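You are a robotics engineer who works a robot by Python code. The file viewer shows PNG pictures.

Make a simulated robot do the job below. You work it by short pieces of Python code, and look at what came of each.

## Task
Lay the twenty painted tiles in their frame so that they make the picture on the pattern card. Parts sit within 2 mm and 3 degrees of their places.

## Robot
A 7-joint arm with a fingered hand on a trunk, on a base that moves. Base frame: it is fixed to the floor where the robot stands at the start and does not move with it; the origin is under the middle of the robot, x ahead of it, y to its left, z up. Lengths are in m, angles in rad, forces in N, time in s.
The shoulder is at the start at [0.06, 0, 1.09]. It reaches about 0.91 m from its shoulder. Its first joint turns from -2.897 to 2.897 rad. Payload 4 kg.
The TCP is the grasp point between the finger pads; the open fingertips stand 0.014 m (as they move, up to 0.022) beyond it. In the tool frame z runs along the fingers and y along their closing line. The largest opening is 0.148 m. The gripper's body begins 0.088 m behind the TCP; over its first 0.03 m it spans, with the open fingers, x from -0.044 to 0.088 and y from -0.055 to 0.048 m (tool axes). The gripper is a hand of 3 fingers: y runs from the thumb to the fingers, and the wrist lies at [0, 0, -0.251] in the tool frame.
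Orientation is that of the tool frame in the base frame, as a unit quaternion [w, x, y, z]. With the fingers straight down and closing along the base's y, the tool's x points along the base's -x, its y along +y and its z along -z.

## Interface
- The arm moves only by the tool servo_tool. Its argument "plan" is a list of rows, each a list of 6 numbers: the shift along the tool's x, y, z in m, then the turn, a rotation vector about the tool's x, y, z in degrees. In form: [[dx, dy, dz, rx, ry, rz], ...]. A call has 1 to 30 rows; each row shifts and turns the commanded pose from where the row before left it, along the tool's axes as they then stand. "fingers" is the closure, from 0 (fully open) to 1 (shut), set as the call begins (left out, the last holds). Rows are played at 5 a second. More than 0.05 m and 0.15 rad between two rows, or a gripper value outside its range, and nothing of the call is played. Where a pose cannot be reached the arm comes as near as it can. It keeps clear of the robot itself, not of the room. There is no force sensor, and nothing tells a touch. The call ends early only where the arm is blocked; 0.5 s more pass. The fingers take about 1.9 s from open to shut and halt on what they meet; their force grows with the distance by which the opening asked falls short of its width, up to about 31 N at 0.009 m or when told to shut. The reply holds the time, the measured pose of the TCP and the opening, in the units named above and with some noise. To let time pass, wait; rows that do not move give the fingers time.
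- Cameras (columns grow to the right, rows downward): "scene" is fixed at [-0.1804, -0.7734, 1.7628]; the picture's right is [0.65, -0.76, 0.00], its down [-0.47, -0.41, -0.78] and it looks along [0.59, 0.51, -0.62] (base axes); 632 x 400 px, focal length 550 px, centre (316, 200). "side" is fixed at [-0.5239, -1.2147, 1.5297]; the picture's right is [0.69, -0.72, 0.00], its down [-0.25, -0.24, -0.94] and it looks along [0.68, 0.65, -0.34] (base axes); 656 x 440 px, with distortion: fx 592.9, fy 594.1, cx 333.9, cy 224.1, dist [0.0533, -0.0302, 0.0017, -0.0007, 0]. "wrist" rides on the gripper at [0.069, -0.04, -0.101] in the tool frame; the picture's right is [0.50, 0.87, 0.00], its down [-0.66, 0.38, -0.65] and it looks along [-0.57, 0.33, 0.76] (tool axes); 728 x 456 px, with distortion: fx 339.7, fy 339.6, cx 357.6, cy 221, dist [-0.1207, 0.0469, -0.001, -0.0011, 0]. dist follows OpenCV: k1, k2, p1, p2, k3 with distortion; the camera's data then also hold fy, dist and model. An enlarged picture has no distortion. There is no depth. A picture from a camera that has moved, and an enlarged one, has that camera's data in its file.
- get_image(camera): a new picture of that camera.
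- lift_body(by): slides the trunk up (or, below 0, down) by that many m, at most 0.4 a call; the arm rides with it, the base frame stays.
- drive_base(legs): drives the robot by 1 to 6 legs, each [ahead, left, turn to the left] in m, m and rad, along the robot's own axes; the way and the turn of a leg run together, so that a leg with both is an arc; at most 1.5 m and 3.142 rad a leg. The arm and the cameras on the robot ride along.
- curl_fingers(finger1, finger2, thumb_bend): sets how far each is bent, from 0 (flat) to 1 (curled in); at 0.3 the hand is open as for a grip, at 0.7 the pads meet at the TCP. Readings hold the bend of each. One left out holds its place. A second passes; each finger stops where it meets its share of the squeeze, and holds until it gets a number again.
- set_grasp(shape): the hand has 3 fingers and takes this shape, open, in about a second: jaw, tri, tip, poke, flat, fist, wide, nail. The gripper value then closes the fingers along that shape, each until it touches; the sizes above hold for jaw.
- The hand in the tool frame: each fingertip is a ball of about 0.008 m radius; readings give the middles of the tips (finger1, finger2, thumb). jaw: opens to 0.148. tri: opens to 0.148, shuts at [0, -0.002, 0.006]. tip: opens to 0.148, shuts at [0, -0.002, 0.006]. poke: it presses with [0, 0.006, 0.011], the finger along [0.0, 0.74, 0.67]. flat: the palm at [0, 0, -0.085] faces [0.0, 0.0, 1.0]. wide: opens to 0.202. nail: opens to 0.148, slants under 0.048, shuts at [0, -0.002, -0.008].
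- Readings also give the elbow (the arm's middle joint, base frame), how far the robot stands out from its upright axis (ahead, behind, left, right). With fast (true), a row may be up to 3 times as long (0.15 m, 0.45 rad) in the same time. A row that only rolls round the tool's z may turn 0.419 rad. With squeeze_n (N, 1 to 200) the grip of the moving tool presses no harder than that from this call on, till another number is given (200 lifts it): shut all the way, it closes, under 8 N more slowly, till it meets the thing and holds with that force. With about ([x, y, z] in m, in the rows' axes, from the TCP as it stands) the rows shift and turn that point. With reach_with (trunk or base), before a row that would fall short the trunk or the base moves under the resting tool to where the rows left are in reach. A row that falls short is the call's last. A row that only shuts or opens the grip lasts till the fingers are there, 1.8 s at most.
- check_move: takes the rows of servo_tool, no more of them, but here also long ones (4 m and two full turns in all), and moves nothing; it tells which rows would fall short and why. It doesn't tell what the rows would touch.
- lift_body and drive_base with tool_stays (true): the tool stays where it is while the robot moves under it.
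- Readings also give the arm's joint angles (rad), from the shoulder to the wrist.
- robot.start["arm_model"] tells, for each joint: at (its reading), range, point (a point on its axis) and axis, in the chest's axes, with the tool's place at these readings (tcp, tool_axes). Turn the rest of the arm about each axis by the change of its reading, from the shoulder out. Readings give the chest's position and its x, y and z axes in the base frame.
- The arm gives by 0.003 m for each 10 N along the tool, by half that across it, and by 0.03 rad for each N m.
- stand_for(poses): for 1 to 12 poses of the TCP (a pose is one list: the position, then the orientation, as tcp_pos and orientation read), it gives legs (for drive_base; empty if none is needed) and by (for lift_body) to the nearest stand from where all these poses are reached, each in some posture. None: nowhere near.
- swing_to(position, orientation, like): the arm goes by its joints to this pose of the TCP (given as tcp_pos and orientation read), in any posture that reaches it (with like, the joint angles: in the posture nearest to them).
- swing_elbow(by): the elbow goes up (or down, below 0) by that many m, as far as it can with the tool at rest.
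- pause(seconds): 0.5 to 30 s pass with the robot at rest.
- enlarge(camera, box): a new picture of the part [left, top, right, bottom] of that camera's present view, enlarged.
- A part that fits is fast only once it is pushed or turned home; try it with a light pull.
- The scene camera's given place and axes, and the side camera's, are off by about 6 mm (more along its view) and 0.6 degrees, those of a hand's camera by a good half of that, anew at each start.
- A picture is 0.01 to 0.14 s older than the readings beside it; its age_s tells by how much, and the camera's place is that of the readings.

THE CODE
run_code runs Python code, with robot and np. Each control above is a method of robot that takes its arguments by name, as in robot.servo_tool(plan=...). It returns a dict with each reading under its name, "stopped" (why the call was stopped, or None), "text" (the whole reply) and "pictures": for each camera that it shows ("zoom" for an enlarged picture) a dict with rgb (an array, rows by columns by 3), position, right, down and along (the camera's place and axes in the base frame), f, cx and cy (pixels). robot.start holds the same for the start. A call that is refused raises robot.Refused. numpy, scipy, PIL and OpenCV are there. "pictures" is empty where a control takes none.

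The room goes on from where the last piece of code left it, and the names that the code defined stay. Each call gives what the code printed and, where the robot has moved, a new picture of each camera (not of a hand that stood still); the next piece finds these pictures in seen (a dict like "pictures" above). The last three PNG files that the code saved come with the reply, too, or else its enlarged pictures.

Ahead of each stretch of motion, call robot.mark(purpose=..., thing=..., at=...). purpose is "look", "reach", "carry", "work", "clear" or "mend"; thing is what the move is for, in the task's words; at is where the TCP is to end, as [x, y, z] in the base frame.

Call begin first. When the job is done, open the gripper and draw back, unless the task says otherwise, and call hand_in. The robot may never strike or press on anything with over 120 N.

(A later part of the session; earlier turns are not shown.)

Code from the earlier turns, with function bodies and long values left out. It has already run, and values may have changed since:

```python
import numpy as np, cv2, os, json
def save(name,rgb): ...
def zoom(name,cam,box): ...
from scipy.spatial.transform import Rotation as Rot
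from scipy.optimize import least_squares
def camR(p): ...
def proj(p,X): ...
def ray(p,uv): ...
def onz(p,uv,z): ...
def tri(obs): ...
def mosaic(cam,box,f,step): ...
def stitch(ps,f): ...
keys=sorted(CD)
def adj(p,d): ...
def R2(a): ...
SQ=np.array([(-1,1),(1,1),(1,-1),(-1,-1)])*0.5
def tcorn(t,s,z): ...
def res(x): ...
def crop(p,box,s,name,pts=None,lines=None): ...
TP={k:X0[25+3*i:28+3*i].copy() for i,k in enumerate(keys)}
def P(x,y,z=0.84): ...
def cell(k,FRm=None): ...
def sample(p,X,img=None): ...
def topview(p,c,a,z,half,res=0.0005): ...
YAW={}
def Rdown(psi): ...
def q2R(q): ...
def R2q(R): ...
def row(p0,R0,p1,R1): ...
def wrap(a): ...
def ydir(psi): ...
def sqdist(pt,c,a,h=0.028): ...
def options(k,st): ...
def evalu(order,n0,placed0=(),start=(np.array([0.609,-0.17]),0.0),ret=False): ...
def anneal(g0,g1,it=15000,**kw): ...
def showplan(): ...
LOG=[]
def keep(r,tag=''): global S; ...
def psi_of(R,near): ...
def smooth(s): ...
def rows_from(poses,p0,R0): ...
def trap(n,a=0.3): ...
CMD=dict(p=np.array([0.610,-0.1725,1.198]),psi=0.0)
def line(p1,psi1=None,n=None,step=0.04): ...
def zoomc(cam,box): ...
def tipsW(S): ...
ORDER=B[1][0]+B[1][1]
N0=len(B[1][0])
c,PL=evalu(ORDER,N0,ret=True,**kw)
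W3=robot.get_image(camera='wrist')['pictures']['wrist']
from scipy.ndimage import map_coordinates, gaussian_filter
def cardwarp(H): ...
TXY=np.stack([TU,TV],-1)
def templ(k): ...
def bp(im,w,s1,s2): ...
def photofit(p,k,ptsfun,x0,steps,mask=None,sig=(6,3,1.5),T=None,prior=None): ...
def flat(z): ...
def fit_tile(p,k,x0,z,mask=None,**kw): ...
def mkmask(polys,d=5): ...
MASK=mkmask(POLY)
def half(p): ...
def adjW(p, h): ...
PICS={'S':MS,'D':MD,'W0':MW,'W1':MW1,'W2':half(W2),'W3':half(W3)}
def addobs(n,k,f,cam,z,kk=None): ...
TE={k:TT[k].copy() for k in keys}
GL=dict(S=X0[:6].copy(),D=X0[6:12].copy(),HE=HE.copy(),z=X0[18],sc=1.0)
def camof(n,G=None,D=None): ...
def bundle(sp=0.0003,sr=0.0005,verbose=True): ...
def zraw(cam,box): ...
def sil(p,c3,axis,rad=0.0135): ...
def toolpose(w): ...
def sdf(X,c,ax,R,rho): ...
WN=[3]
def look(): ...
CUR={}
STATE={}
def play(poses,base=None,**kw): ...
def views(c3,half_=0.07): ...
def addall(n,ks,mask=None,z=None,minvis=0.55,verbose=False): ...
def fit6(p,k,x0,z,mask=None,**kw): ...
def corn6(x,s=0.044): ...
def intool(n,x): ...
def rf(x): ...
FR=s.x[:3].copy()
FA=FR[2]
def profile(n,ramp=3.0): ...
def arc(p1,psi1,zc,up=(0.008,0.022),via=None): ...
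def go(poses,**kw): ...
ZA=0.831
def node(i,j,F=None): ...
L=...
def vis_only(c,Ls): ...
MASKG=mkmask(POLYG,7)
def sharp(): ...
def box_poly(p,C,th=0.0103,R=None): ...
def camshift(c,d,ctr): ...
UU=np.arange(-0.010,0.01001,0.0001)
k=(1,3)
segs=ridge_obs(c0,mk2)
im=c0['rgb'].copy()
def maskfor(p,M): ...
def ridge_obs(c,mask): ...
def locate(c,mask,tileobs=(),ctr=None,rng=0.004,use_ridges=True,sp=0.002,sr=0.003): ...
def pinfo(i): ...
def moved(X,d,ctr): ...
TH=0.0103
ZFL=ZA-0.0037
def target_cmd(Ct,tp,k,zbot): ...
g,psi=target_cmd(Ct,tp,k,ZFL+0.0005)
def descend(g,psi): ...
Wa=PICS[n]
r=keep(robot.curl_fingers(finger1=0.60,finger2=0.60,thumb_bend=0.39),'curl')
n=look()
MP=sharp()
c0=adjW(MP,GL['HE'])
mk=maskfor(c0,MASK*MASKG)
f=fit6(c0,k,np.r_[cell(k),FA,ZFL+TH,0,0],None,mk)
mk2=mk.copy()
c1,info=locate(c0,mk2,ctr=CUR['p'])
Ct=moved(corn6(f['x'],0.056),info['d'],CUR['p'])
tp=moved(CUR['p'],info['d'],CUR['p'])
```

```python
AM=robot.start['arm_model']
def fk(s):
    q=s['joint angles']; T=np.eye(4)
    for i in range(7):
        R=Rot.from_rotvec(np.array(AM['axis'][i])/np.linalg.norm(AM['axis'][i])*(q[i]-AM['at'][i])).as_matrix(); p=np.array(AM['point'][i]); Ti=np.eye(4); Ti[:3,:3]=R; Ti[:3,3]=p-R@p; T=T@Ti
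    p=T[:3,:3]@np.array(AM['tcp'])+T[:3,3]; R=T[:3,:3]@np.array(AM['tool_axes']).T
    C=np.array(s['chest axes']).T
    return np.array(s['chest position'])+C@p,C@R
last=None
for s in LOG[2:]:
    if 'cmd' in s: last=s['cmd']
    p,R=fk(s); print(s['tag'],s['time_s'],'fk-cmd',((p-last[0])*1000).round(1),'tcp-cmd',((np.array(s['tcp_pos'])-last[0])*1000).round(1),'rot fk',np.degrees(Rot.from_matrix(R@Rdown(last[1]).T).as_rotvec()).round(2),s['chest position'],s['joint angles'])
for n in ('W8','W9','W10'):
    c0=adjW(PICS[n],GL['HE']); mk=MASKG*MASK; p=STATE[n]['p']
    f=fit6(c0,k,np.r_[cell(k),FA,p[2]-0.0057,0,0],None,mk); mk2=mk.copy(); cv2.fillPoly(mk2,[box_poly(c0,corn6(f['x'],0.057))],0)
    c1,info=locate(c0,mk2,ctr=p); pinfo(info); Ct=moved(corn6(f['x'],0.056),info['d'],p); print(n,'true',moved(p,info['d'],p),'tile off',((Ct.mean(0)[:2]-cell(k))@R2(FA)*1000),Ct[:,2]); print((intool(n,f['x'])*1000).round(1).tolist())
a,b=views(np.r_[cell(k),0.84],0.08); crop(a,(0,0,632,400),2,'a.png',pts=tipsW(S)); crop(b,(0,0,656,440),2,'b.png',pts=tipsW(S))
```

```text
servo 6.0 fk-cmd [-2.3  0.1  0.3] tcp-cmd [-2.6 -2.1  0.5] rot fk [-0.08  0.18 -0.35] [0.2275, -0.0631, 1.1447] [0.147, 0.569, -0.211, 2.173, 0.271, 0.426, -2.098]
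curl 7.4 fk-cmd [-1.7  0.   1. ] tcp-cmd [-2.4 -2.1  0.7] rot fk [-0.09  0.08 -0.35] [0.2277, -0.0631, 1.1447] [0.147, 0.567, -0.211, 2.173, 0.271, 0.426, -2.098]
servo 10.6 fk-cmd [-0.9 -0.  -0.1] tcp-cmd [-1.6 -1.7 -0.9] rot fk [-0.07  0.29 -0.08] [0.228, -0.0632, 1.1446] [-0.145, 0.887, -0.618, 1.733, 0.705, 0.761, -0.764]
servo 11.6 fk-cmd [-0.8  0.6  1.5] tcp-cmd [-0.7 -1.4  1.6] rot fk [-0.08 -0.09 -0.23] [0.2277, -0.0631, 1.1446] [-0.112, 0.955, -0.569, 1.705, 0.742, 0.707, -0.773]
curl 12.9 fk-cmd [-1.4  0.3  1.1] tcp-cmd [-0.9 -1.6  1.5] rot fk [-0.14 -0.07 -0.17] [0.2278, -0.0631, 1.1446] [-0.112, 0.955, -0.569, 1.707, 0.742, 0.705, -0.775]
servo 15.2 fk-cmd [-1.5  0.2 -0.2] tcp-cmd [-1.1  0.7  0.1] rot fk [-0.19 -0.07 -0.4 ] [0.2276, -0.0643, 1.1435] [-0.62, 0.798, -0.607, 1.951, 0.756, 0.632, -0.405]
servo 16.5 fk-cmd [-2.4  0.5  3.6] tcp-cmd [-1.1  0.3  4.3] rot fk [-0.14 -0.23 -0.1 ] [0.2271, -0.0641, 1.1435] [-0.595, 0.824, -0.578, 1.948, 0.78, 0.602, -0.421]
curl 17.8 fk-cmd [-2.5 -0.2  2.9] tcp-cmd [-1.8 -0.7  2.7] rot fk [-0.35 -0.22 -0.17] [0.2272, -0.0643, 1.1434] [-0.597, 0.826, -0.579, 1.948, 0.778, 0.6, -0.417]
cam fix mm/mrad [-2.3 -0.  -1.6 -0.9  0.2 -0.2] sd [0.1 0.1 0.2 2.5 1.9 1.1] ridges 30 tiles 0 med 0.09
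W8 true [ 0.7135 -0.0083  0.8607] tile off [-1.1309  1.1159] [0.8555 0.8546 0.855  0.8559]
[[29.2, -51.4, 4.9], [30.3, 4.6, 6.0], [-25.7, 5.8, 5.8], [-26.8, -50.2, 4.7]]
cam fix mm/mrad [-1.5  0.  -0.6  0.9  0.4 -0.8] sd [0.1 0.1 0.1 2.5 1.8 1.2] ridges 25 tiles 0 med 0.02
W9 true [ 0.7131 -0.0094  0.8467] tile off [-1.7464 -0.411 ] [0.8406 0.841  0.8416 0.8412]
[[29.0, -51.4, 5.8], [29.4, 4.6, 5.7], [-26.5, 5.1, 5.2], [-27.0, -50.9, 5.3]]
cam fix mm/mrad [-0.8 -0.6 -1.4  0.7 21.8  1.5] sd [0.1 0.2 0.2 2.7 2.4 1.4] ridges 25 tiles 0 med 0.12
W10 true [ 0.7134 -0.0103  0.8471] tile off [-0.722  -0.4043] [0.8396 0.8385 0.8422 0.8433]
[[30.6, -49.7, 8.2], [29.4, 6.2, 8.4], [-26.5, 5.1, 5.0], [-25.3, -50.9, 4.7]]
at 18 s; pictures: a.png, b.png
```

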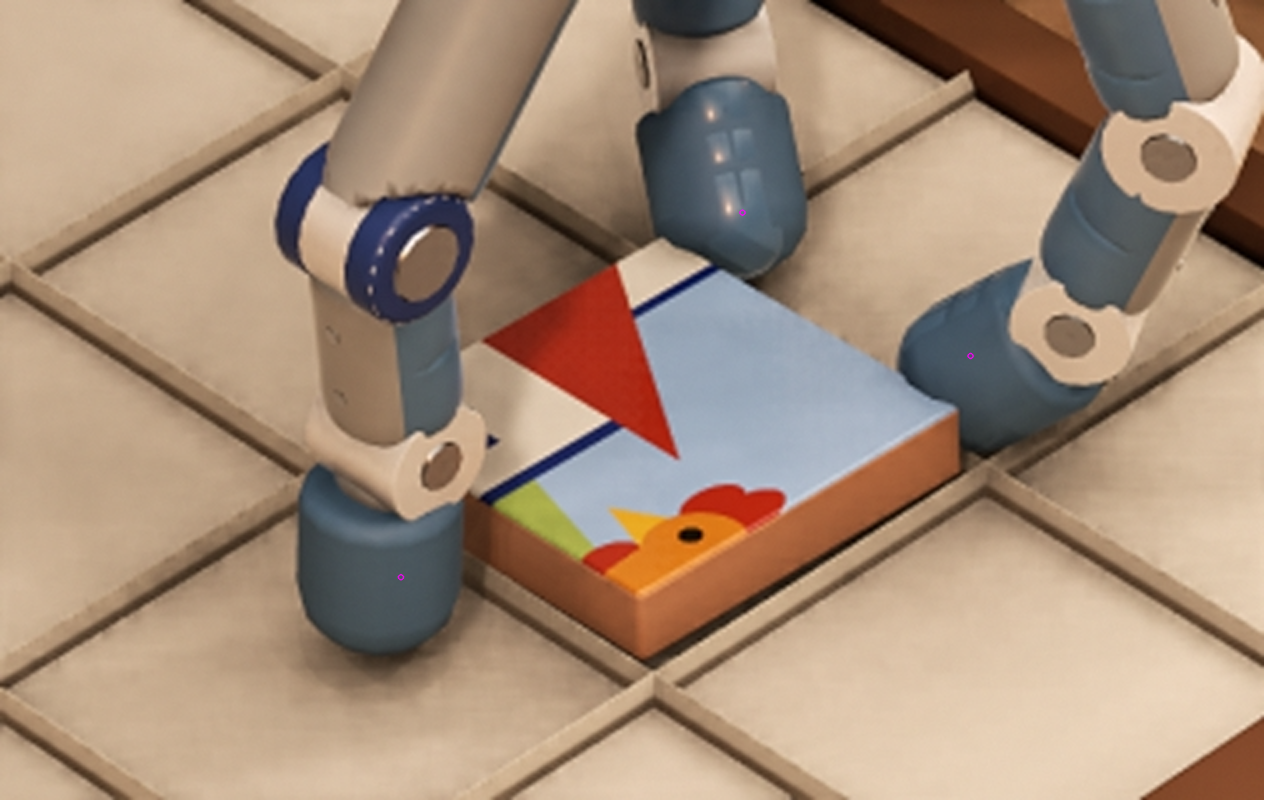

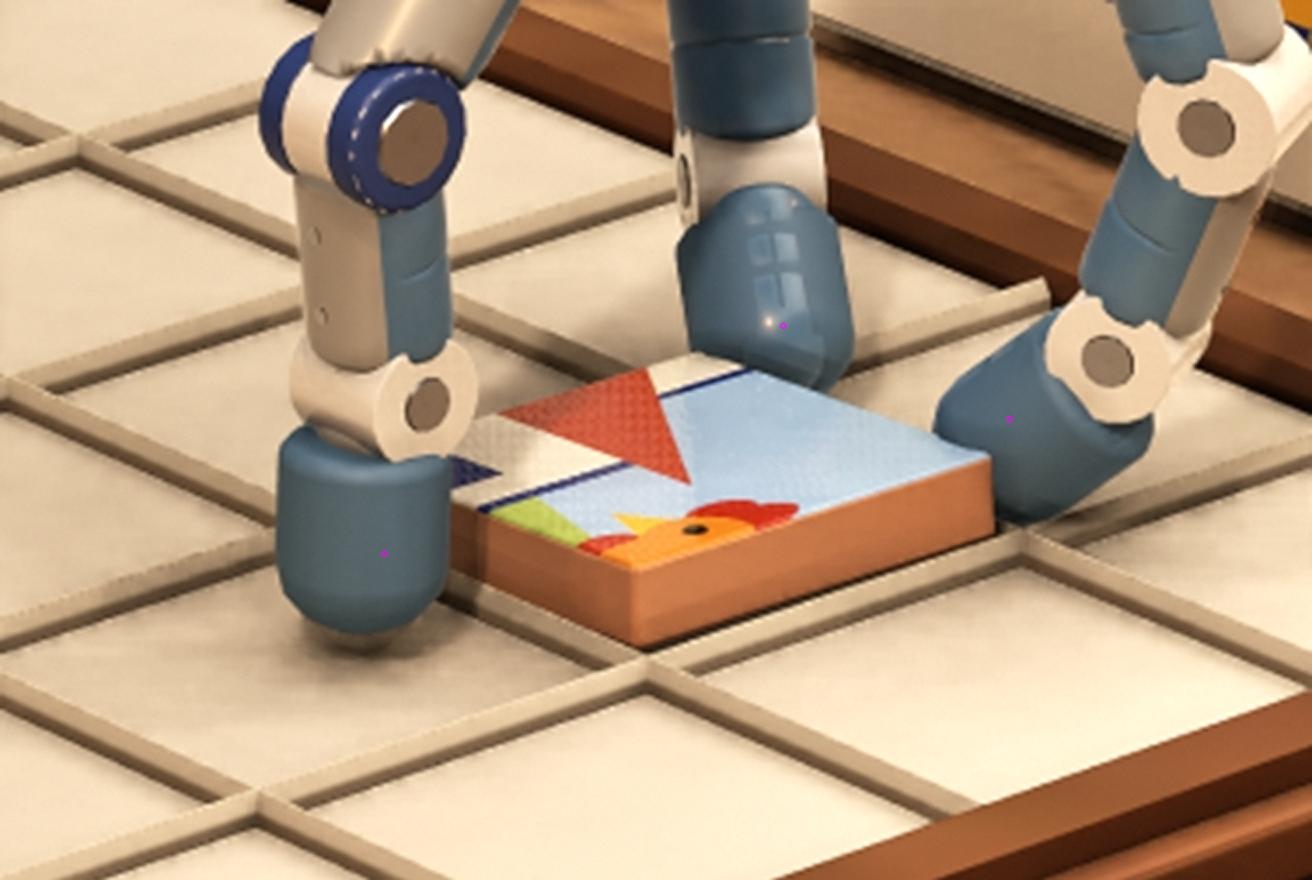

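```python
robot.mark(purpose='mend',thing='tile with the rooster head',at=[*map(float,CMD['p']+[0,0,0.004])])
r=play([(CMD['p']+[0,0,0.0025],CMD['psi']),(CMD['p']+[0,0,0.0042],CMD['psi'])]); print(r['bend'])
def measure(k,x0=None,placed=(),M=None,show=True):
    n=look(); MP=sharp(); c0=adjW(MP,GL['HE']); mk=maskfor(c0,MASK*MASKG if M is None else M); p=CUR['p']
    f=fit6(c0,k,x0,None,mk); C0=corn6(f['x'],0.056)
    mk2=mk.copy(); cv2.fillPoly(mk2,[box_poly(c0,corn6(f['x'],0.057))],0)
    c1,info=locate(c0,mk2,ctr=p); pinfo(info)
    Ct=moved(C0,info['d'],p); tp=moved(p,info['d'],p); e=Ct[1]-Ct[0]+Ct[2]-Ct[3]
    print('fit %.2f'%f['fit'],'off mm',((Ct.mean(0)[:2]-cell(k))@R2(FA)*1000).round(2),'yaw',np.degrees(wrap(np.arctan2(e[1],e[0])-FA)).round(2),'bottom over floor',((Ct[:,2]-TH-ZFL)*1000).round(1),'true-cmd',((tp-CMD['p'])*1000).round(1))
    if show: crop(c1,(0,0,MP['rgb'].shape[1],MP['rgb'].shape[0]),1,'a.png',lines=vis_only(c1,L)+[Ct[[0,1,2,3,0]]])
    return Ct,tp,c1,info
Ct,tp,c1,info=measure(k,np.r_[cell(k),FA,ZFL+TH+0.002,0,0]); print((fk(S)[0]-CMD['p'])*1000)
a,b=views(np.r_[cell(k),0.84],0.08); crop(b,(0,0,656,440),2,'b.png')
```

```text
t 18.6 rows 2 stopped None q [-0.597, 0.822, -0.583, 1.946, 0.775, 0.607, -0.415] trunk 0.01 tips [[0.0232, 0.0139, 0.0059], [-0.0232, 0.0146, 0.0055], [0.0001, -0.0686, 0.0068]]
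[0.6, 0.59, 0.41]
W11 tool-cmd mm [-0.1 -0.2  1.5] deg [-0.22 -0.2  -0.12] tcp-tool [ 0.5 -1.1  0.5]
cam fix mm/mrad [-3.   1.4  0.6  0.2  0.7 -2.6] sd [0.1 0.2 0.2 2.6 1.9 1.3] ridges 25 tiles 0 med 0.09
fit 0.93 off mm [-1.27  1.52] yaw -0.49 bottom over floor [2.6 2.5 2.6 2.7] true-cmd [-3.1  1.3  2. ]
[-1.4884 -0.5229  0.9767]
at 19 s; pictures: scene, wrist, side, a.png, b.png
```

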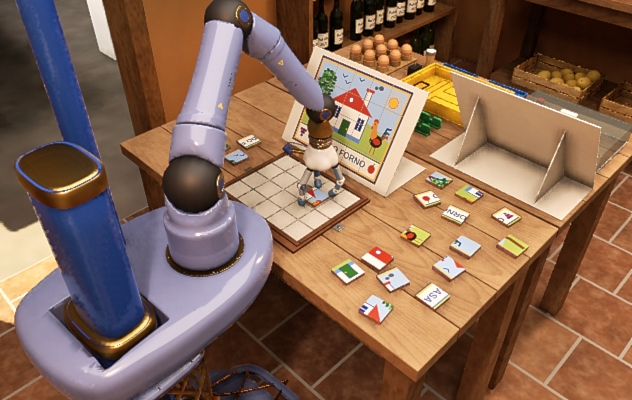

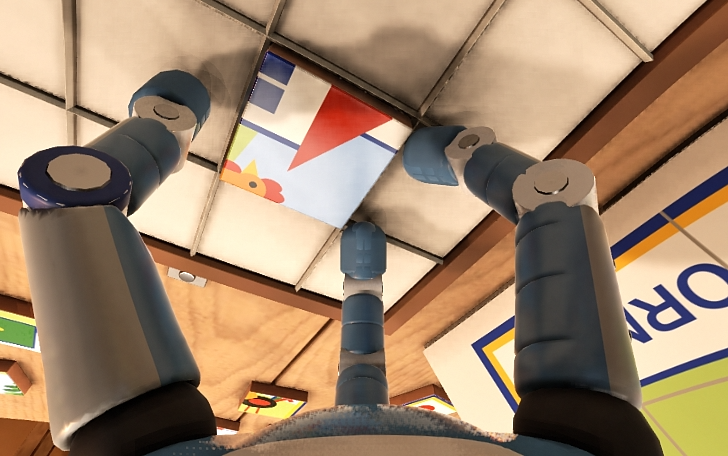

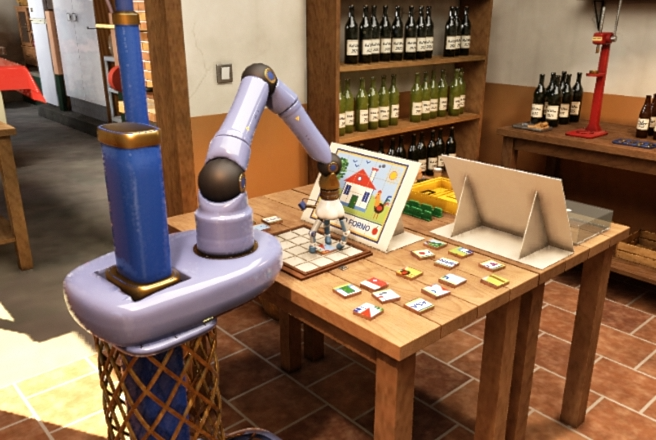

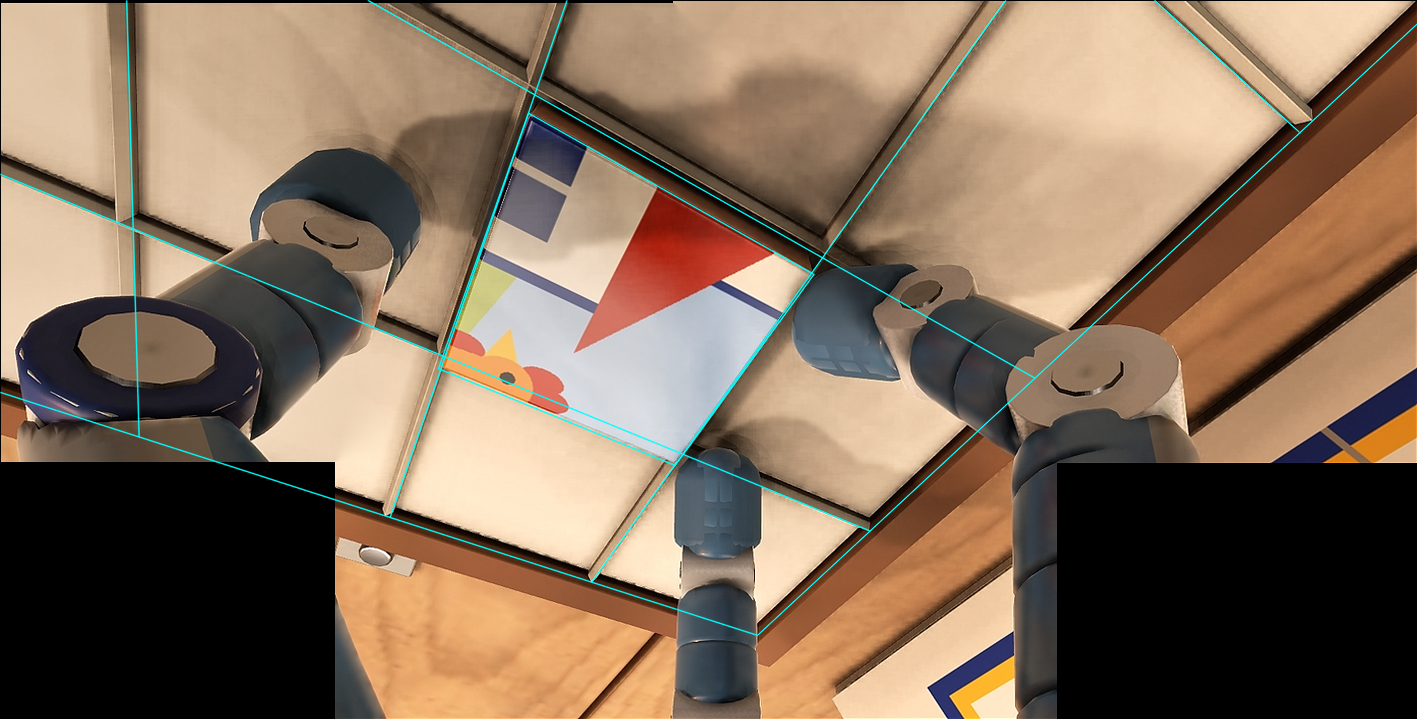

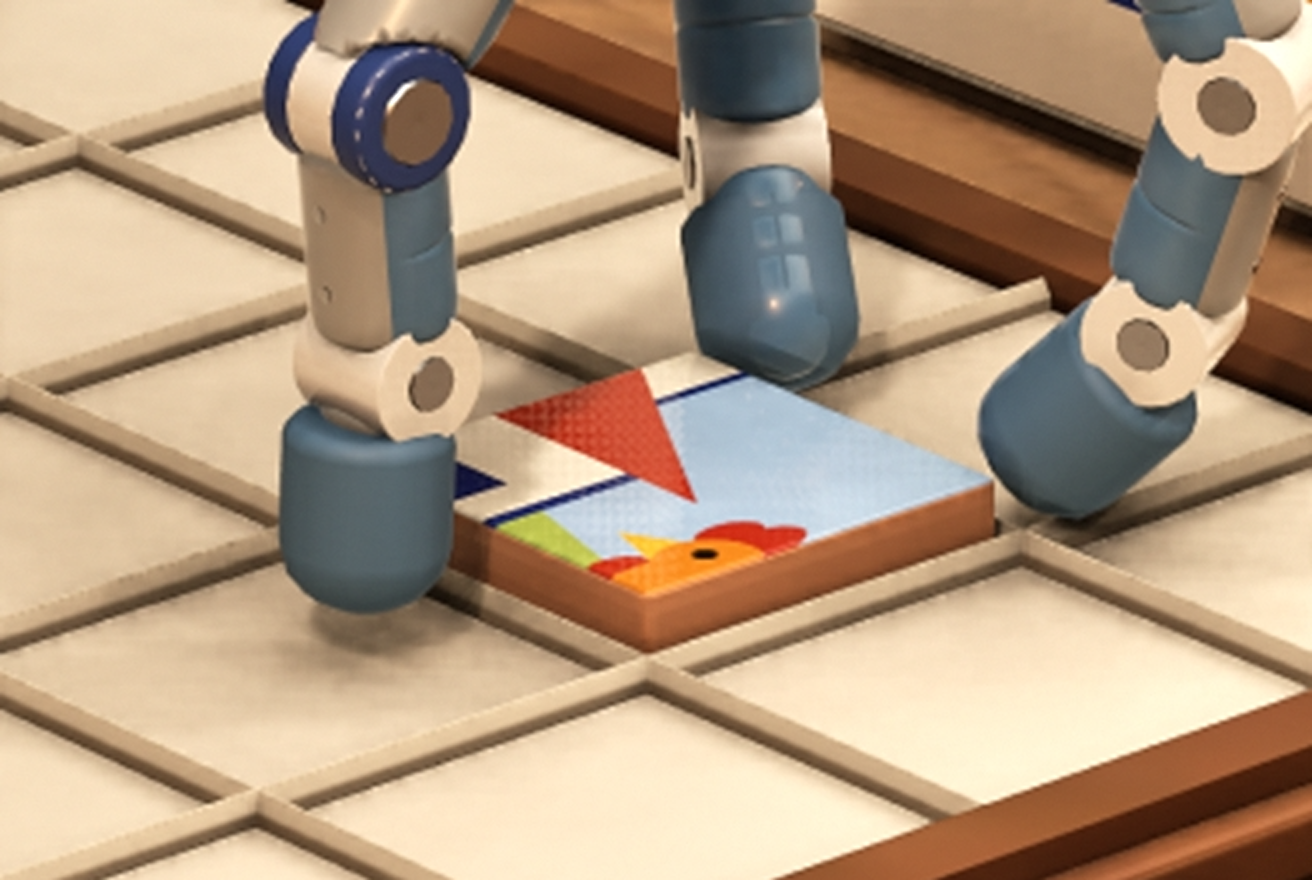

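```python
def ridge_obs(c,mask):
    img=np.log(c['rgb'].astype(np.float32).mean(2)+25); mk=mask.astype(np.float32); segs=[]; Rf=R2(FR[2]); AA=(0.15,0.29,0.43,0.57,0.71,0.85)
    cand=[(node(i,j+a),Rf@[0,-1],Rf@[1,0]) for i in (1,2,3) for j in range(5) for a in AA]+[(node(i+a,j),Rf@[1,0],Rf@[0,1]) for j in (1,2,3,4) for i in range(4) for a in AA]
    for m,t,nn in cand:
        d=np.r_[m,ZA]-c['position']
        if d@c['along']<0.55*np.linalg.norm(d) or np.linalg.norm(d)>0.26: continue
        tt=np.linspace(-0.004,0.004,21); X=np.dstack([m+tt[:,None,None]*t+UU[None,:,None]*nn,np.full((21,len(UU)),ZA)])
        uc=(c['position'][:2]-m)@nn; H=c['position'][2]-ZA; sg=np.sign(uc); f=lambda u,h:u+(uc-u)*h/(H+h)
        rr=(UU*sg>-0.0025)&(UU*sg<abs(f(sg*0.0015,0.0037))+0.002)
        if sample(c,X[:,rr],mk).min()<0.99: continue
        val=sample(c,X,mk).min(0)>0.99
        pr=sample(c,X,img).mean(0); gs=-sg*gaussian_filter(pr,1.5,order=1)*val   # change going from the near to the far side
        gs=gs-0.6*gaussian_filter(gs,7); gs=np.sign(gs)*np.sqrt(np.abs(gs)/(np.abs(gs[40:-40]).max()+1e-9)); I=lambda g,e:np.interp(UU+e,UU,g)
        eb,es,fs=f(sg*0.0015,0.0037),f(sg*0.0015,0.0022),f(-sg*0.0015,0.0022)
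        wall=abs(eb-es)>0.0004; far=fs*sg<-0.0004
        sc=I(-gs,eb)+(0.7*I(gs,es) if wall else 0)+(I(np.abs(gs),0)*0.8+0.6*I(np.abs(gs),fs) if far else 1.3*I(np.maximum(gs,-0.3*gs),0))
        segs.append(dict(m=m,t=t,n=nn,sc=np.maximum(sc,0)/3,k=uc/H))
    return segs
def locate(c,mask,tileobs=(),ctr=None,rng=0.004,use_ridges=True,sp=0.002,sr=0.003,d0=None):
    c0=c; ctr=c['position']+0.13*c['along'] if ctr is None else ctr; d=np.zeros(6) if d0 is None else np.array(d0,float); dp=d.copy(); c=camshift(c0,d,ctr)
    def solve(robs,d):
        def rf(d):
            q=camshift(c0,d,ctr); r=[]
            if robs:
                X=onz(q,np.array([o[0] for o in robs]),ZA)[:,:2]; r.append(np.array([(x-o[1])@o[2] for x,o in zip(X,robs)])/0.0003)
            for C,uv,sg in tileobs: r.append(((proj(q,C)-uv)*np.linalg.norm(C.mean(0)-q['position'])/q['f']/sg).ravel())
            r=np.concatenate(r); r=r/np.sqrt(np.sqrt(1+(r/1.5)**2)) if not rf.hard else np.sign(r)*1.5*np.sqrt(np.log1p((r/1.5)**2))
            return np.r_[(d-dp)/np.array([sp]*3+[sr]*3),r]
        rf.hard=False; s=least_squares(rf,d,x_scale=0.001); rf.hard=True
        return least_squares(rf,s.x,x_scale=0.001)
    robs=[]; s=None
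    if len(tileobs): s=solve([],d); d=s.x; c=camshift(c0,d,ctr); rng=min(rng,0.002)
    for it in range(3 if use_ridges else 0):
        segs=ridge_obs(c,mask)
        if len(segs)<3: robs=[]; break
        best=np.zeros(3)
        if it==0:
            G=np.arange(-rng,rng+1e-9,0.0002); DX,DY,DZ=np.meshgrid(G,G,G[::2],indexing='ij'); tot=-(DX**2+DY**2+DZ**2)/0.002**2*0.3
            for sg in segs: tot=tot+np.interp(-DX*sg['n'][0]-DY*sg['n'][1]+DZ*sg['k'],UU,gaussian_filter(sg['sc'],2))
            i=np.argmax(tot); best=np.array([DX.flat[i],DY.flat[i],DZ.flat[i]])
        robs=[]
        for sg in segs:
            e=-best[:2]@sg['n']+best[2]*sg['k']; sc=sg['sc']*np.exp(-0.5*((UU-e)/0.001)**2); u=UU[np.argmax(sc)]
            robs.append((proj(c,np.r_[sg['m']+u*sg['n'],ZA])[0],sg['m'],sg['n'],sg['sc'][np.argmax(sc)]))
        s=solve(robs,d+np.r_[best,0,0,0]); d=s.x; c=camshift(c0,d,ctr)
    info=dict(d=d,nr=len(robs),nt=len(tileobs),robs=robs)
    if s is not None:
        info['sd']=np.sqrt(np.diag(np.linalg.inv(s.jac.T@s.jac))); info['med']=np.median(np.abs(s.fun[6:6+len(robs)]))*0.3 if robs else 0; info['score']=np.mean([o[3] for o in robs]) if robs else 0
    return c,info
def pinfo(i): print('cam fix',(i['d']*1000).round(1),'sd',(i.get('sd',np.zeros(6))*1000).round(1),'ridges',i['nr'],'tiles',i['nt'],'med %.2f score %.2f'%(i.get('med',0),i.get('score',0)))
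for n in ('W8','W9','W10','W11'):
    c0=adjW(PICS[n],GL['HE']); mk=MASKG*MASK; p=STATE[n]['p']
    f=fit6(c0,k,np.r_[cell(k),FA,p[2]-0.007,0,0],None,mk); mk2=mk.copy(); cv2.fillPoly(mk2,[box_poly(c0,corn6(f['x'],0.057))],0)
    c1,info=locate(c0,mk2,ctr=p); pinfo(info); Ct=moved(corn6(f['x'],0.056),info['d'],p); print(n,'true',moved(p,info['d'],p),'tile off',((Ct.mean(0)[:2]-cell(k))@R2(FA)*1000),Ct[:,2])
Ct,tp,c1,info=measure(k,np.r_[cell(k),FA,ZFL+TH+0.002,0,0])
```

```text
cam fix [-2.4 -0.  -1.6 -0.2 -0.1 -0.5] sd [0.1 0.1 0.2 2.4 1.9 1.1] ridges 30 tiles 0 med 0.01 score 0.66
W8 true [ 0.7135 -0.0083  0.8607] tile off [-1.2146  1.1073] [0.8556 0.8547 0.855  0.8559]
cam fix [-1.6  0.1 -0.5 -0.5  0.2 -1.1] sd [0.1 0.1 0.1 2.5 1.8 1.2] ridges 25 tiles 0 med 0.02 score 0.69
W9 true [ 0.7131 -0.0094  0.8468] tile off [-1.7753 -0.3161] [0.8406 0.8411 0.8418 0.8413]
cam fix [-1.  -0.5 -2.4 -1.1 -0.2 -0. ] sd [0.1 0.1 0.1 2.4 1.8 1.2] ridges 25 tiles 0 med 0.02 score 0.71
W10 true [ 0.7133 -0.0102  0.8462] tile off [-0.7282 -0.2827] [0.8375 0.8376 0.8413 0.8412]
cam fix [-2.2 -0.4 -2.  -0.6 -0.3 -2. ] sd [0.1 0.1 0.2 2.5 1.8 1.2] ridges 25 tiles 0 med 0.01 score 0.71
W11 true [ 0.7137 -0.0104  0.8485] tile off [-0.3033 -0.238 ] [0.8376 0.8376 0.8378 0.8378]
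W12 tool-cmd mm [-0.1 -0.2  1.5] deg [-0.22 -0.2  -0.12] tcp-tool [ 0.5 -1.1  0.5]
cam fix [-2.2 -0.4 -1.9 -0.3 -0.3 -2.1] sd [0.1 0.1 0.2 2.5 1.8 1.2] ridges 24 tiles 0 med 0.03 score 0.66
fit 0.94 off mm [-0.31 -0.25] yaw -0.47 bottom over floor [0.1 0.1 0.2 0.2] true-cmd [-2.3 -0.6 -0.4]
at 19 s; pictures: a.png
```

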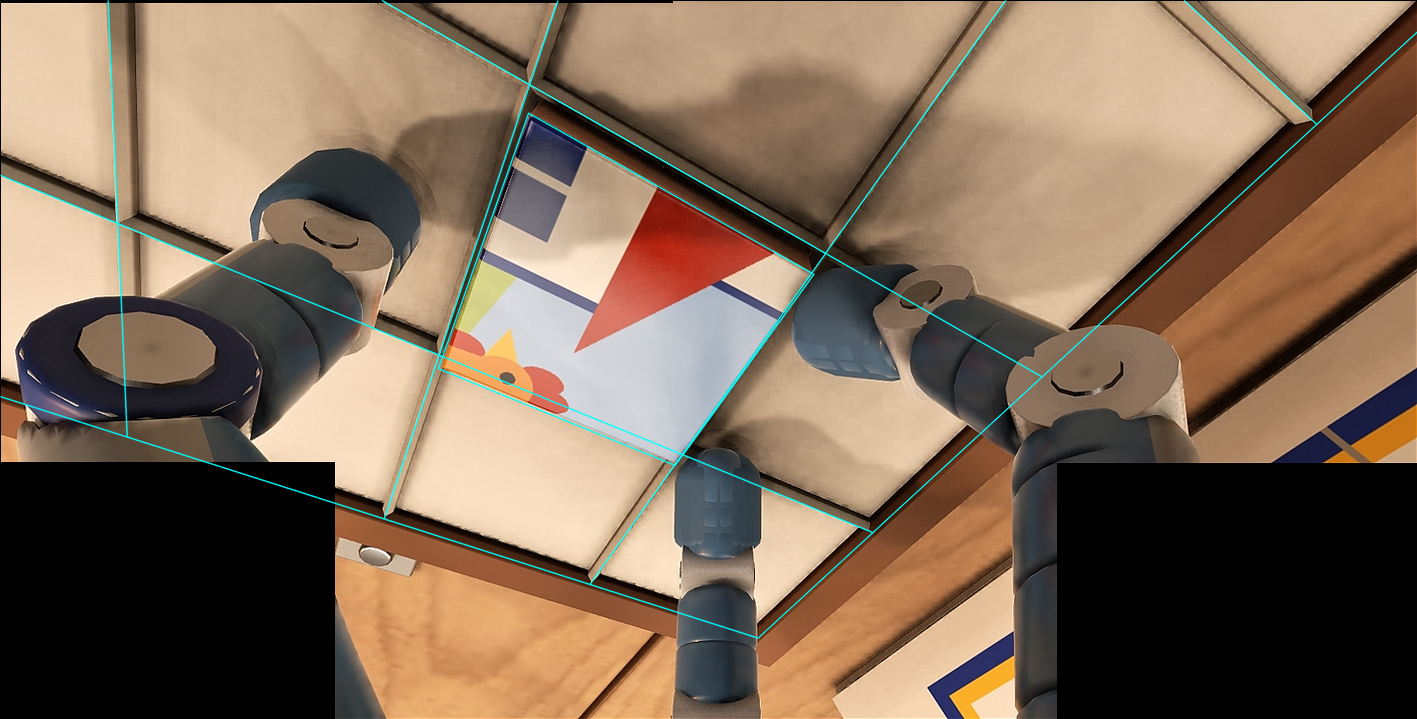

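```python
PLACED={(1,3):np.r_[Ct.mean(0)[:2],FA+np.radians(-0.47)]}
ZPL=ZFL+TH; ZTOP=GL['z']; OFF=0.0245
for kk in keys: TP[kk][:2]=TE[kk][:2]; YAW[kk]=TE[kk][2]; TP[kk][2]=(TE[kk][2]+np.pi/4)%(np.pi/2)-np.pi/4
TAU=np.radians(-1.7); CMD['tau']=0.0
def Rh(psi,tau=None): return Rdown(psi)@Rot.from_euler('x',TAU if tau is None else tau).as_matrix()
# obstacles: the two cards
def quad(a,b,c,d,n=40,m=30):
    u,v=np.meshgrid(np.linspace(0,1,n),np.linspace(0,1,m)); u=u.reshape(-1,1); v=v.reshape(-1,1); a,b,c,d=map(np.array,(a,b,c,d))
    return (a*(1-u)+b*u)*(1-v)+(d*(1-u)+c*u)*v
OBST=np.vstack([quad([.835,-.139,.818],[.862,.281,.818],[1.008,.267,1.083],[.981,-.153,1.083],80,60),quad([1.087,-.212,.82],[1.152,-.213,1.023],[1.22,-.215,.82],[1.22,-.215,.82]),quad([1.067,-.464,.82],[1.13,-.465,1.023],[1.2,-.467,.82],[1.2,-.467,.82]),
 quad([1.13,-.127,1.081],[1.10,-.56,1.081],[1.21,-.567,.82],[1.24,-.134,.82],60,40)])
from scipy.spatial import cKDTree
OT=cKDTree(OBST)
HAND=np.array([(0,-.068,.006,.011),(0,-.069,-.04,.015),(0,-.05,-.07,.013),(.024,.014,.008,.011),(-.024,.014,.008,.011),(.048,.028,-.04,.015),(-.048,.028,-.04,.015),(0,0,-.11,.058),(0,0,-.15,.05),(0,0,-.19,.04),(0,0,-.251,.058),(.072,-.042,-.103,.022),(.055,-.03,-.115,.015),(.024,-.048,.015,.008),(-.024,-.048,.015,.008)])
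def clearance(poses):
    return min((OT.query(p+HAND[:,:3]@Rh(a).T)[0]-HAND[:,3]).min() for p,a in poses)
def play(poses,**kw):
    n=len(poses); t0=CMD['tau']; Rs=[Rh(a,t0+(TAU-t0)*smooth(np.clip((i-1)/max(1,n-3),0,1))) for i,(p,a) in enumerate(poses)] if t0!=TAU else [Rh(a) for p,a in poses]
    rows=rows_from([(p,R) for (p,a),R in zip(poses,Rs)],CMD['p'],Rh(CMD['psi'],t0))
    cl=clearance(poses); assert cl>0.015,('near card',cl)
    if n>4:
        ck=robot.check_move(plan=rows); assert not ck.get('would fall short'),ck['text']
    r=keep(robot.servo_tool(plan=rows,**kw),'servo'); CMD.update(p=np.array(poses[-1][0],float),psi=poses[-1][1],tau=TAU); S['cmd']=(CMD['p'].copy(),CMD['psi'])
    err=np.linalg.norm(np.array(r['tcp_pos'])-CMD['p'])
    if n>4: print('t',r['time_s'],'rows',n,'q',r['joint angles'],'trunk',r['trunk travel left (down, up)'][1],'card clearance %.3f'%cl)
    if r['stopped'] or 'short' in r['text'] or err>0.007: print(r['text']); raise RuntimeError('move did not end as planned')
    return r
def look():
    w=robot.get_image(camera='wrist')['pictures']['wrist']; WN[0]+=1; n='W%d'%WN[0]; PICS[n]=half(w); p,R=toolpose(w)
    CUR.update(n=n,p=p,R=R); STATE[n]=dict(S=S,p=p,R=R,cmd=dict(CMD)); return n
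def rot_err(R): return np.degrees(Rot.from_matrix(R@Rh(CMD['psi']).T).as_rotvec()).round(2)
BIAS=np.array([-0.0015,-0.0005,-0.0007])
OP={(kk,s):options(kk,s) for kk in keys for s in (0,1)}
def replan(g0,g1,runs=8,it=20000):
    global ORDER,N0,PL
    kw=dict(start=(CMD['p'][:2],CMD['psi']),placed0=tuple(PLACED))
    Bs=sorted([anneal(g0,g1,it=it,**kw) for i in range(runs)],key=lambda b:b[0])
    for b in Bs[:4]: print(round(b[0],2),b[1])
    B=Bs[0]; ORDER=B[1][0]+B[1][1]; N0=len(B[1][0]); c,PL=evalu(ORDER,N0,ret=True,**kw)
    for i,(k,o) in enumerate(zip(ORDER,PL)):
        dn=list(PLACED)+ORDER[:i]; print(i,'st',int(i>=N0),k,int(np.degrees(o['pk'])),int(np.degrees(o['pp'])),round(o['pen'],1),'drop' if any(n in dn for n in o['nb']) else '',{kk:round(float(v),4) for kk,v in o['block'].items() if kk not in dn})
g1=[(1,0),(2,3),(3,0),(2,0)]; g0=[kk for kk in keys if kk not in g1 and kk not in PLACED]
replan(g0,g1)
```

```text
37.51 [[(3, 3), (1, 2), (3, 4), (1, 4), (2, 4), (1, 1), (3, 2), (2, 2)], [(0, 2), (1, 0), (0, 4), (3, 0), (0, 0), (0, 1), (2, 0), (2, 3), (0, 3), (3, 1), (2, 1)]]
37.51 [[(3, 3), (1, 2), (3, 4), (1, 4), (2, 4), (1, 1), (3, 2), (2, 2)], [(0, 2), (1, 0), (0, 4), (3, 0), (0, 0), (0, 1), (2, 0), (2, 3), (0, 3), (3, 1), (2, 1)]]
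37.51 [[(3, 3), (1, 2), (3, 4), (1, 4), (2, 4), (1, 1), (3, 2), (2, 2)], [(0, 2), (1, 0), (0, 4), (3, 0), (0, 0), (0, 1), (2, 0), (2, 3), (0, 3), (3, 1), (2, 1)]]
37.56 [[(3, 3), (1, 2), (3, 4), (1, 4), (2, 4), (1, 1), (3, 2), (2, 2)], [(0, 2), (1, 0), (0, 4), (3, 0), (0, 0), (0, 1), (0, 3), (2, 3), (2, 0), (3, 1), (2, 1)]]
0 st 0 (3, 3) -267 -94 1.1  {}
1 st 0 (1, 2) -92 -94 0  {(2, 2): 0.0054}
2 st 0 (3, 4) -204 -94 0.6  {}
3 st 0 (1, 4) -182 -94 0.5  {}
4 st 0 (2, 4) -90 -184 0  {}
5 st 0 (1, 1) -176 -94 0  {}
6 st 0 (3, 2) -188 -94 0.3  {}
7 st 0 (2, 2) -101 -4 0  {}
8 st 1 (0, 2) -10 -184 0  {}
9 st 1 (1, 0) -184 -94 0.1  {}
10 st 1 (0, 4) -84 -4 0  {}
11 st 1 (3, 0) -11 85 1.0  {}
12 st 1 (0, 0) 88 -4 0.1  {}
13 st 1 (0, 1) -7 -94 0 drop {}
14 st 1 (2, 0) -98 -184 0.5  {}
15 st 1 (2, 3) -187 -94 0.6 drop {}
16 st 1 (0, 3) -109 -184 0.1 drop {}
17 st 1 (3, 1) -186 -94 0  {}
18 st 1 (2, 1) -101 85 0 drop {}
at 19 s; pictures: none, as the robot has not moved
```

```python
NAME={(0,0):'tree-top corner tile',(0,1):'tile with two birds',(0,2):'tile with one bird',(0,3):'chimney tile',(0,4):'sun tile',(1,0):'tile with the branches',(1,1):'left roof tile',(1,2):'tile with the round window',(1,3):'tile with the rooster head',(1,4):'rooster tail tile',
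(2,0):'tree trunk tile',(2,1):'left house-foot tile',(2,2):'door tile',(2,3):'right house-foot tile',(2,4):'rooster body tile',(3,0):'grapes tile',(3,1):'ASA tile',(3,2):'DO F tile',(3,3):'ORN tile',(3,4):'apple tile'}
GRIPH=0.0105
def fl(v): return [round(float(a),4) for a in v]
def safe_arc(p1,psi1,zc,up):
    p0=CMD['p']; mid=(p0[:2]+np.array(p1[:2]))/2; sh=np.array(S['chest position'][:2])+[0.06,0]; best=None
    for bx in (0,0.015,-0.015,0.03,-0.03,0.045,-0.045,0.06,-0.06,0.08,-0.08,0.1):
        ps=arc(p1,psi1,zc,up,via=mid+[bx,0]); rmin=min(np.linalg.norm(p[:2]-sh) for p,a in ps); lim=min(0.30,np.linalg.norm(p0[:2]-sh),np.linalg.norm(np.array(p1[:2])-sh))-0.004
        if clearance(ps)>min(0.035,clearance([ps[0]])-0.003,clearance([ps[-1]])-0.003) and rmin>lim: return ps
    raise RuntimeError('no clear way')
def approach(k,pk,shift=0.0,up=(0.008,0.022)):
    t=TE[k]; psi=pk+((t[2]-pk+np.pi/4)%(np.pi/2)-np.pi/4)
    g=np.r_[t[:2]+(OFF+shift)*ydir(psi),ZTOP+0.031]-BIAS
    robot.mark(purpose='reach',thing=NAME[k],at=fl(np.r_[g[:2],ZTOP+GRIPH]))
    go(safe_arc(g,psi,0.876,up))
def tile_rel(k,x0,M,sharp_=True):
    n=look(); pic=sharp() if sharp_ else PICS[n]; c0=adjW(pic,GL['HE']); mk=maskfor(c0,M) if sharp_ else M
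    f=fit_tile(c0,k,x0[:3],x0[3],mk,sig=(8,4)); f=fit6(c0,k,np.r_[f['x'],x0[3:]],None,mk,sig=(4,2.5,1.5))
    return f,c0,mk
def aim(k,shift=0.0):
    f,c0,mk=tile_rel(k,np.r_[TE[k],ZTOP+0.001,0,0],MASK*MASKG); x=f['x']; p,R=CUR['p'],CUR['R']
    psi_seen=psi_of(R,CMD['psi']); da=(x[2]-psi_seen+np.pi/4)%(np.pi/2)-np.pi/4; psi=psi_seen+da; y=ydir(psi)
    want=np.r_[x[:2]+(OFF+shift)*y-0.0007*np.array([-y[1],y[0]]),x[3]+GRIPH]
    d=want-p; print('fit %.2f vis %.2f'%(f['fit'],f['vis']),'step mm',(d*1000).round(1),'turn',np.degrees(da).round(2),'tilt seen',np.degrees(x[4:]).round(1),'implied true-cmd z %.1f'%((p[2]-(x[3]-ZTOP)-CMD['p'][2])*1000),'rot err',rot_err(R))
    crop(c0,(250,0,1050,560),1,'a.png',lines=[corn6(x,0.056)[[0,1,2,3,0]]])
    assert f['fit']>0.8 and np.linalg.norm(d[:2])<0.007 and abs(da)<0.06
    return CMD['p']+d,CMD['psi']+da
k=(1,2); o=[o for o in OP[k,0] if o['kp']==-1][0]
approach(k,o['pk'],0.0025); g,psi=aim(k,0.0025); print(g)
```

```text
t 21.1 rows 10 q [0.066, 0.747, -0.553, 2.028, 0.784, 0.557, -1.141] trunk 0.01 card clearance 0.106
fit 0.95 vis 0.96 step mm [  0.9  -0.2 -22.4] turn -0.32 tilt seen [-0.2 -1.5] implied true-cmd z 1.2 rot err [ 0.18 -0.12  0.2 ]
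[ 0.6526 -0.2694  0.8373]
at 21 s; pictures: scene, wrist, side, a.png
```

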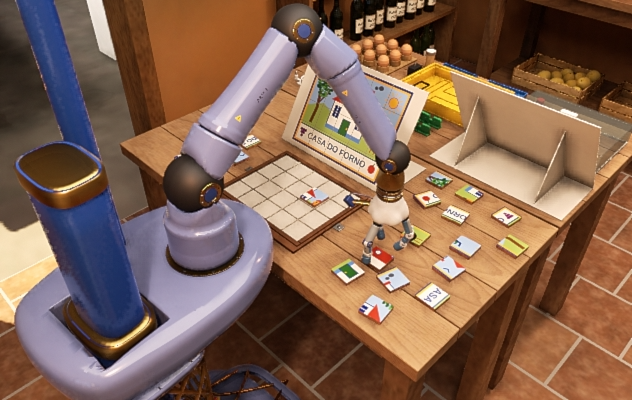

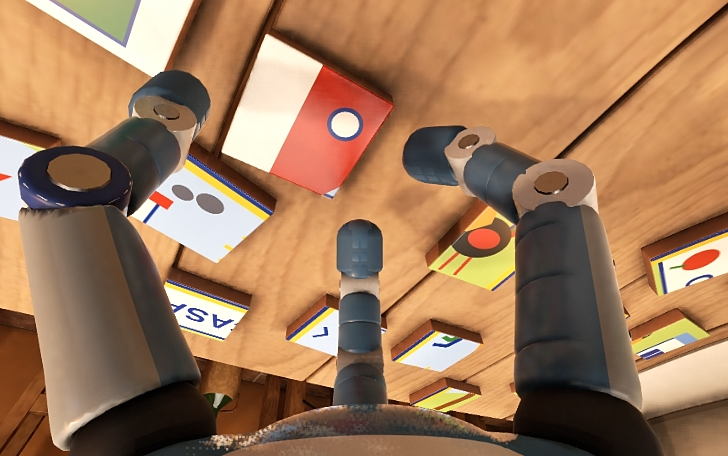

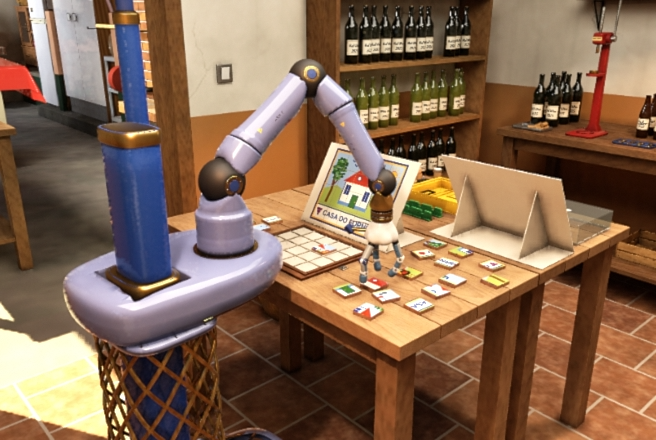

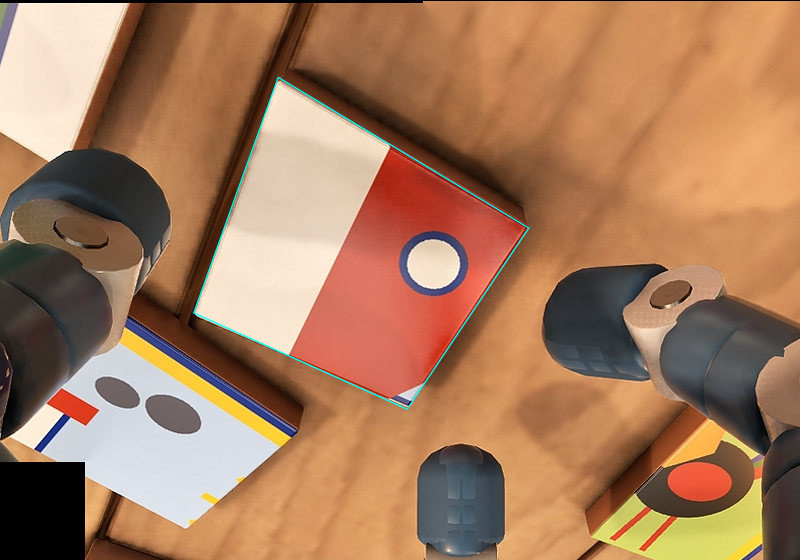

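```python
HG=0.0276
def pose_pts(x,Lxy):
    R=Rot.from_rotvec([x[4],x[5],0]).as_matrix(); return np.c_[Lxy@R2(x[2]).T,np.zeros(len(Lxy))]@R.T+np.array([x[0],x[1],x[3]])
def with_edges(c,x,mask,prior=None):
    img=c['rgb'].astype(np.float32); mk=mask.astype(np.float32); uv0=proj(c,corn6(x,0.03)); sc=np.linalg.norm(np.array([x[0],x[1],x[3]])-c['position'])/c['f']; us=np.arange(-0.0014,0.00141,0.00005)
    for it in range(2):
        E=[]
        for nn in ((1,0),(0,1),(-1,0),(0,-1)):
            nn=np.array(nn,float); t=np.array([-nn[1],nn[0]])
            for a in np.linspace(-0.022,0.022,10):
                Lxy=(nn*HG+t*a)+np.linspace(-0.002,0.002,9)[:,None,None]*t+us[None,:,None]*nn
                X=pose_pts(x,Lxy.reshape(-1,2)).reshape(9,len(us),3)
                if sample(c,X,mk).min()<0.99: continue
                pr=sample(c,X,img).mean(0); g=np.linalg.norm(gaussian_filter(pr,(3,0),order=(1,0)),axis=1); i=np.argmax(g*np.exp(-0.5*(us/0.0007)**2)); i=max(0,i-4)+np.argmax(g[max(0,i-4):i+5])
                if g[i]>2.0 and abs(us[i])<0.001: E.append((proj(c,X[4,i])[0],nn,min(1,g[i]/5)))
        if len(E)<8: return x,0,9
        D=ray(c,np.array([e[0] for e in E])); Nn=np.array([e[1] for e in E]); Wt=np.array([e[2] for e in E])
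        def rf(y):
            R=Rot.from_rotvec([y[4],y[5],0]).as_matrix(); o=np.array([y[0],y[1],y[3]]); t=((o-c['position'])@R[:,2])/(D@R[:,2])
            Lc=((c['position']+D*t[:,None]-o)@R)[:,:2]@R2(y[2]); r=[((Lc*Nn).sum(1)-HG)*Wt/0.00025,((proj(c,corn6(y,0.03))-uv0)*sc/0.00012).ravel()]
            return np.concatenate(r)
        s=least_squares(rf,x,loss='soft_l1',x_scale=[1e-3,1e-3,.03,1e-3,.03,.03]); x=s.x
    return x,len(E),np.median(np.abs(s.fun[:len(E)]))*0.25
def marks(c0,mask,table=(),placed=(),dz=0.001,maxd=0.26):
    out=[]
    for kk in list(table)+list(placed):
        t,z=(PLACED[kk],ZPL) if kk in placed else (TE[kk],ZTOP); dd=np.r_[t[:2],z]-c0['position']
        if dd@c0['along']<0.62*np.linalg.norm(dd) or np.linalg.norm(dd)>maxd: continue
        if (sample(c0,flat(z)(t)[::8,::8],mask.astype(np.float32))>0.99).mean()<0.45: continue
        f=fit_tile(c0,kk,t,z+dz,mask,sig=(8,4))
        if f: f=fit6(c0,kk,np.r_[f['x'],z+dz,0,0],None,mask,sig=(3,1.8))
        if not f or f['fit']<0.8: continue
        X=flat(z)(t); w=sample(c0,f['pf'](f['x']),mask.astype(np.float32))>0.99; m=TXY[w].mean(0); h=0.022*np.sqrt(w.mean())
        Lq=m+SQ*h*1.4; out.append((np.c_[Lq@R2(t[2]).T+t[:2],np.full(4,z)],proj(c0,pose_pts(f['x'],Lq)),0.0005 if kk in placed else 0.0009,kk,f['x']))
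    return out
def ontable(): return [kk for kk in keys if kk not in PLACED]
def aim(k,shift=0.0):
    f,c0,mk=tile_rel(k,np.r_[TE[k],ZTOP+0.001,0,0],MASK*MASKG); x0=f['x']; p,R=CUR['p'],CUR['R']
    x,ne,me=with_edges(c0,x0,mk); ms=marks(c0,mk,table=[kk for kk in ontable() if kk!=k])
    print('z seen',round((x0[3]-ZTOP)*1000,1),'->',round((x[3]-ZTOP)*1000,1),'edges',ne,round(me,2),'others',[(m[3],round((m[4][3]-ZTOP)*1000,1)) for m in ms])
    psi_seen=psi_of(R,CMD['psi']); da=(x[2]-psi_seen+np.pi/4)%(np.pi/2)-np.pi/4; psi=psi_seen+da; y=ydir(psi)
    want=np.r_[x[:2]+(OFF+shift)*y-0.0007*np.array([-y[1],y[0]]),x[3]+GRIPH]
    d=want-p; print('fit %.2f vis %.2f'%(f['fit'],f['vis']),'step mm',(d*1000).round(1),'turn',np.degrees(da).round(2),'tilt seen',np.degrees(x[4:]).round(1),'true-cmd',((p-(np.r_[x[:2],x[3]]-np.r_[TE[k][:2],ZTOP])-CMD['p'])*1000).round(1),'rot err',rot_err(R))
    AIM['im']=crop(c0,(250,0,1050,560),1,'a.png',lines=[corn6(x,0.056)[[0,1,2,3,0]]])
    assert f['fit']>0.8 and np.linalg.norm(d[:2])<0.007 and abs(da)<0.06 and abs(d[2]+0.0205)<0.004
    return CMD['p']+d,CMD['psi']+da
AIM={}
g,psi=aim(k,0.0025); print(g)
```

```text
z seen -1.3 -> -1.1 edges 33 0.22 others [((0, 3), np.float64(0.7)), ((2, 4), np.float64(1.0))]
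fit 0.95 vis 0.96 step mm [  0.9  -0.1 -22.2] turn -0.26 tilt seen [-0.1 -1.2] true-cmd [-2.4 -1.1  1. ] rot err [ 0.18 -0.12  0.2 ]
[ 0.6525 -0.2693  0.8375]
at 21 s; pictures: a.png
```

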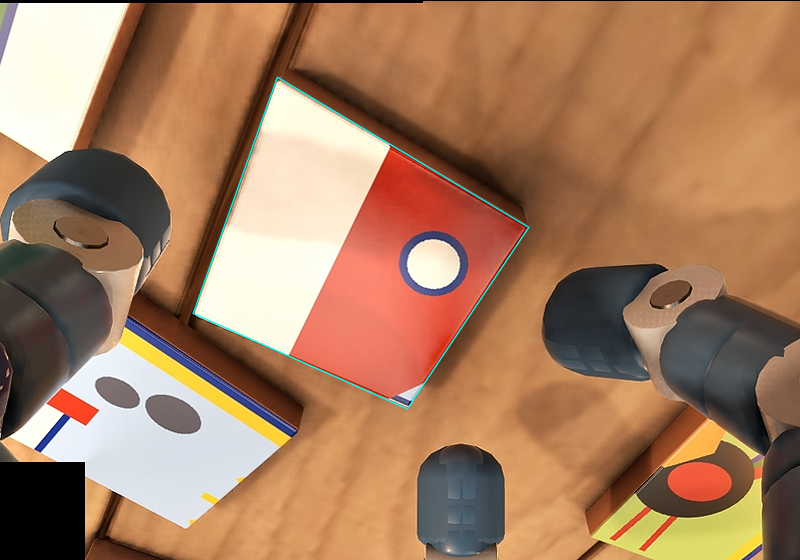

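```python
def edge_off(c,x,mask):
    img=c['rgb'].astype(np.float32); mk=mask.astype(np.float32); us=np.arange(-0.0014,0.00141,0.00005); out=[]
    for nn in ((1,0),(0,1),(-1,0),(0,-1)):
        nn=np.array(nn,float); t=np.array([-nn[1],nn[0]]); o=[]
        for a in np.linspace(-0.022,0.022,10):
            Lxy=(nn*0.0275+t*a)+np.linspace(-0.002,0.002,9)[:,None,None]*t+us[None,:,None]*nn
            X=pose_pts(x,Lxy.reshape(-1,2)).reshape(9,len(us),3)
            if sample(c,X,mk).min()<0.99: continue
            pr=sample(c,X,img).mean(0); g=np.linalg.norm(gaussian_filter(pr,(3,0),order=(1,0)),axis=1); o.append(us[np.argmax(g)]*1000+27.5)
        v=c['position']-pose_pts(x,nn[None]*0.0275)[0]; nw=np.r_[R2(x[2])@nn,0]
        out.append((round(float(np.median(o)),2) if o else None,round(float(v@nw/v[2]),2)))
    return out
mk1=maskfor(c1,MASK*MASKG); f1=fit6(c1,(1,3),np.r_[PLACED[1,3],ZPL,0,0],None,mk1,sig=(3,1.5)); print(f1['x']-np.r_[PLACED[1,3],ZPL,0,0],edge_off(c1,f1['x'],mk1))
MP=sharp(); c0=adjW(MP,GL['HE']); mk=maskfor(c0,MASK*MASKG)
for kk in [(1,2),(0,3),(2,4)]:
    f=fit_tile(c0,kk,TE[kk],ZTOP+0.0008,mk); x=np.r_[f['x'],ZTOP+0.0008,0,0]; print(kk,(f['x']-TE[kk])*1000,f['fit'],edge_off(c0,x,mk))
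f=fit_tile(c0,k,TE[k],ZTOP+0.0008,mk); a=sample(c0,flat(ZTOP+0.0008)(f['x'])); T=templ(k).astype(np.uint8)
b=sample(c1,f1['pf'](f1['x'])); T2=templ((1,3)).astype(np.uint8)
save('a.png',cv2.resize(np.vstack([np.hstack([a,T,np.clip(128+(a.astype(int)-T),0,255).astype(np.uint8)]),np.hstack([b,T2,np.clip(128+(b.astype(int)-T2),0,255).astype(np.uint8)])]),None,fx=3,fy=3,interpolation=cv2.INTER_CUBIC))
```

```text
[-0.      0.     -0.      0.0002 -0.0022  0.0008] [(27.97, -0.39), (27.95, 0.33), (27.3, -0.09), (27.3, -0.83)]
(1, 2) [1.9344 2.5511 0.3834] 0.92845064 [(27.25, -0.33), (27.25, 0.29), (27.35, -0.08), (26.7, -0.7)]
(0, 3) [ 1.6393  2.8941 -0.2267] 0.9646028 [(28.45, 0.78), (None, -0.01), (26.7, -1.2), (27.22, -0.41)]
(2, 4) [ 0.0196  2.6725 -1.5215] 0.94113296 [(None, 0.45), (27.88, 0.87), (26.95, -0.87), (None, -1.29)]
at 21 s; pictures: a.png
```

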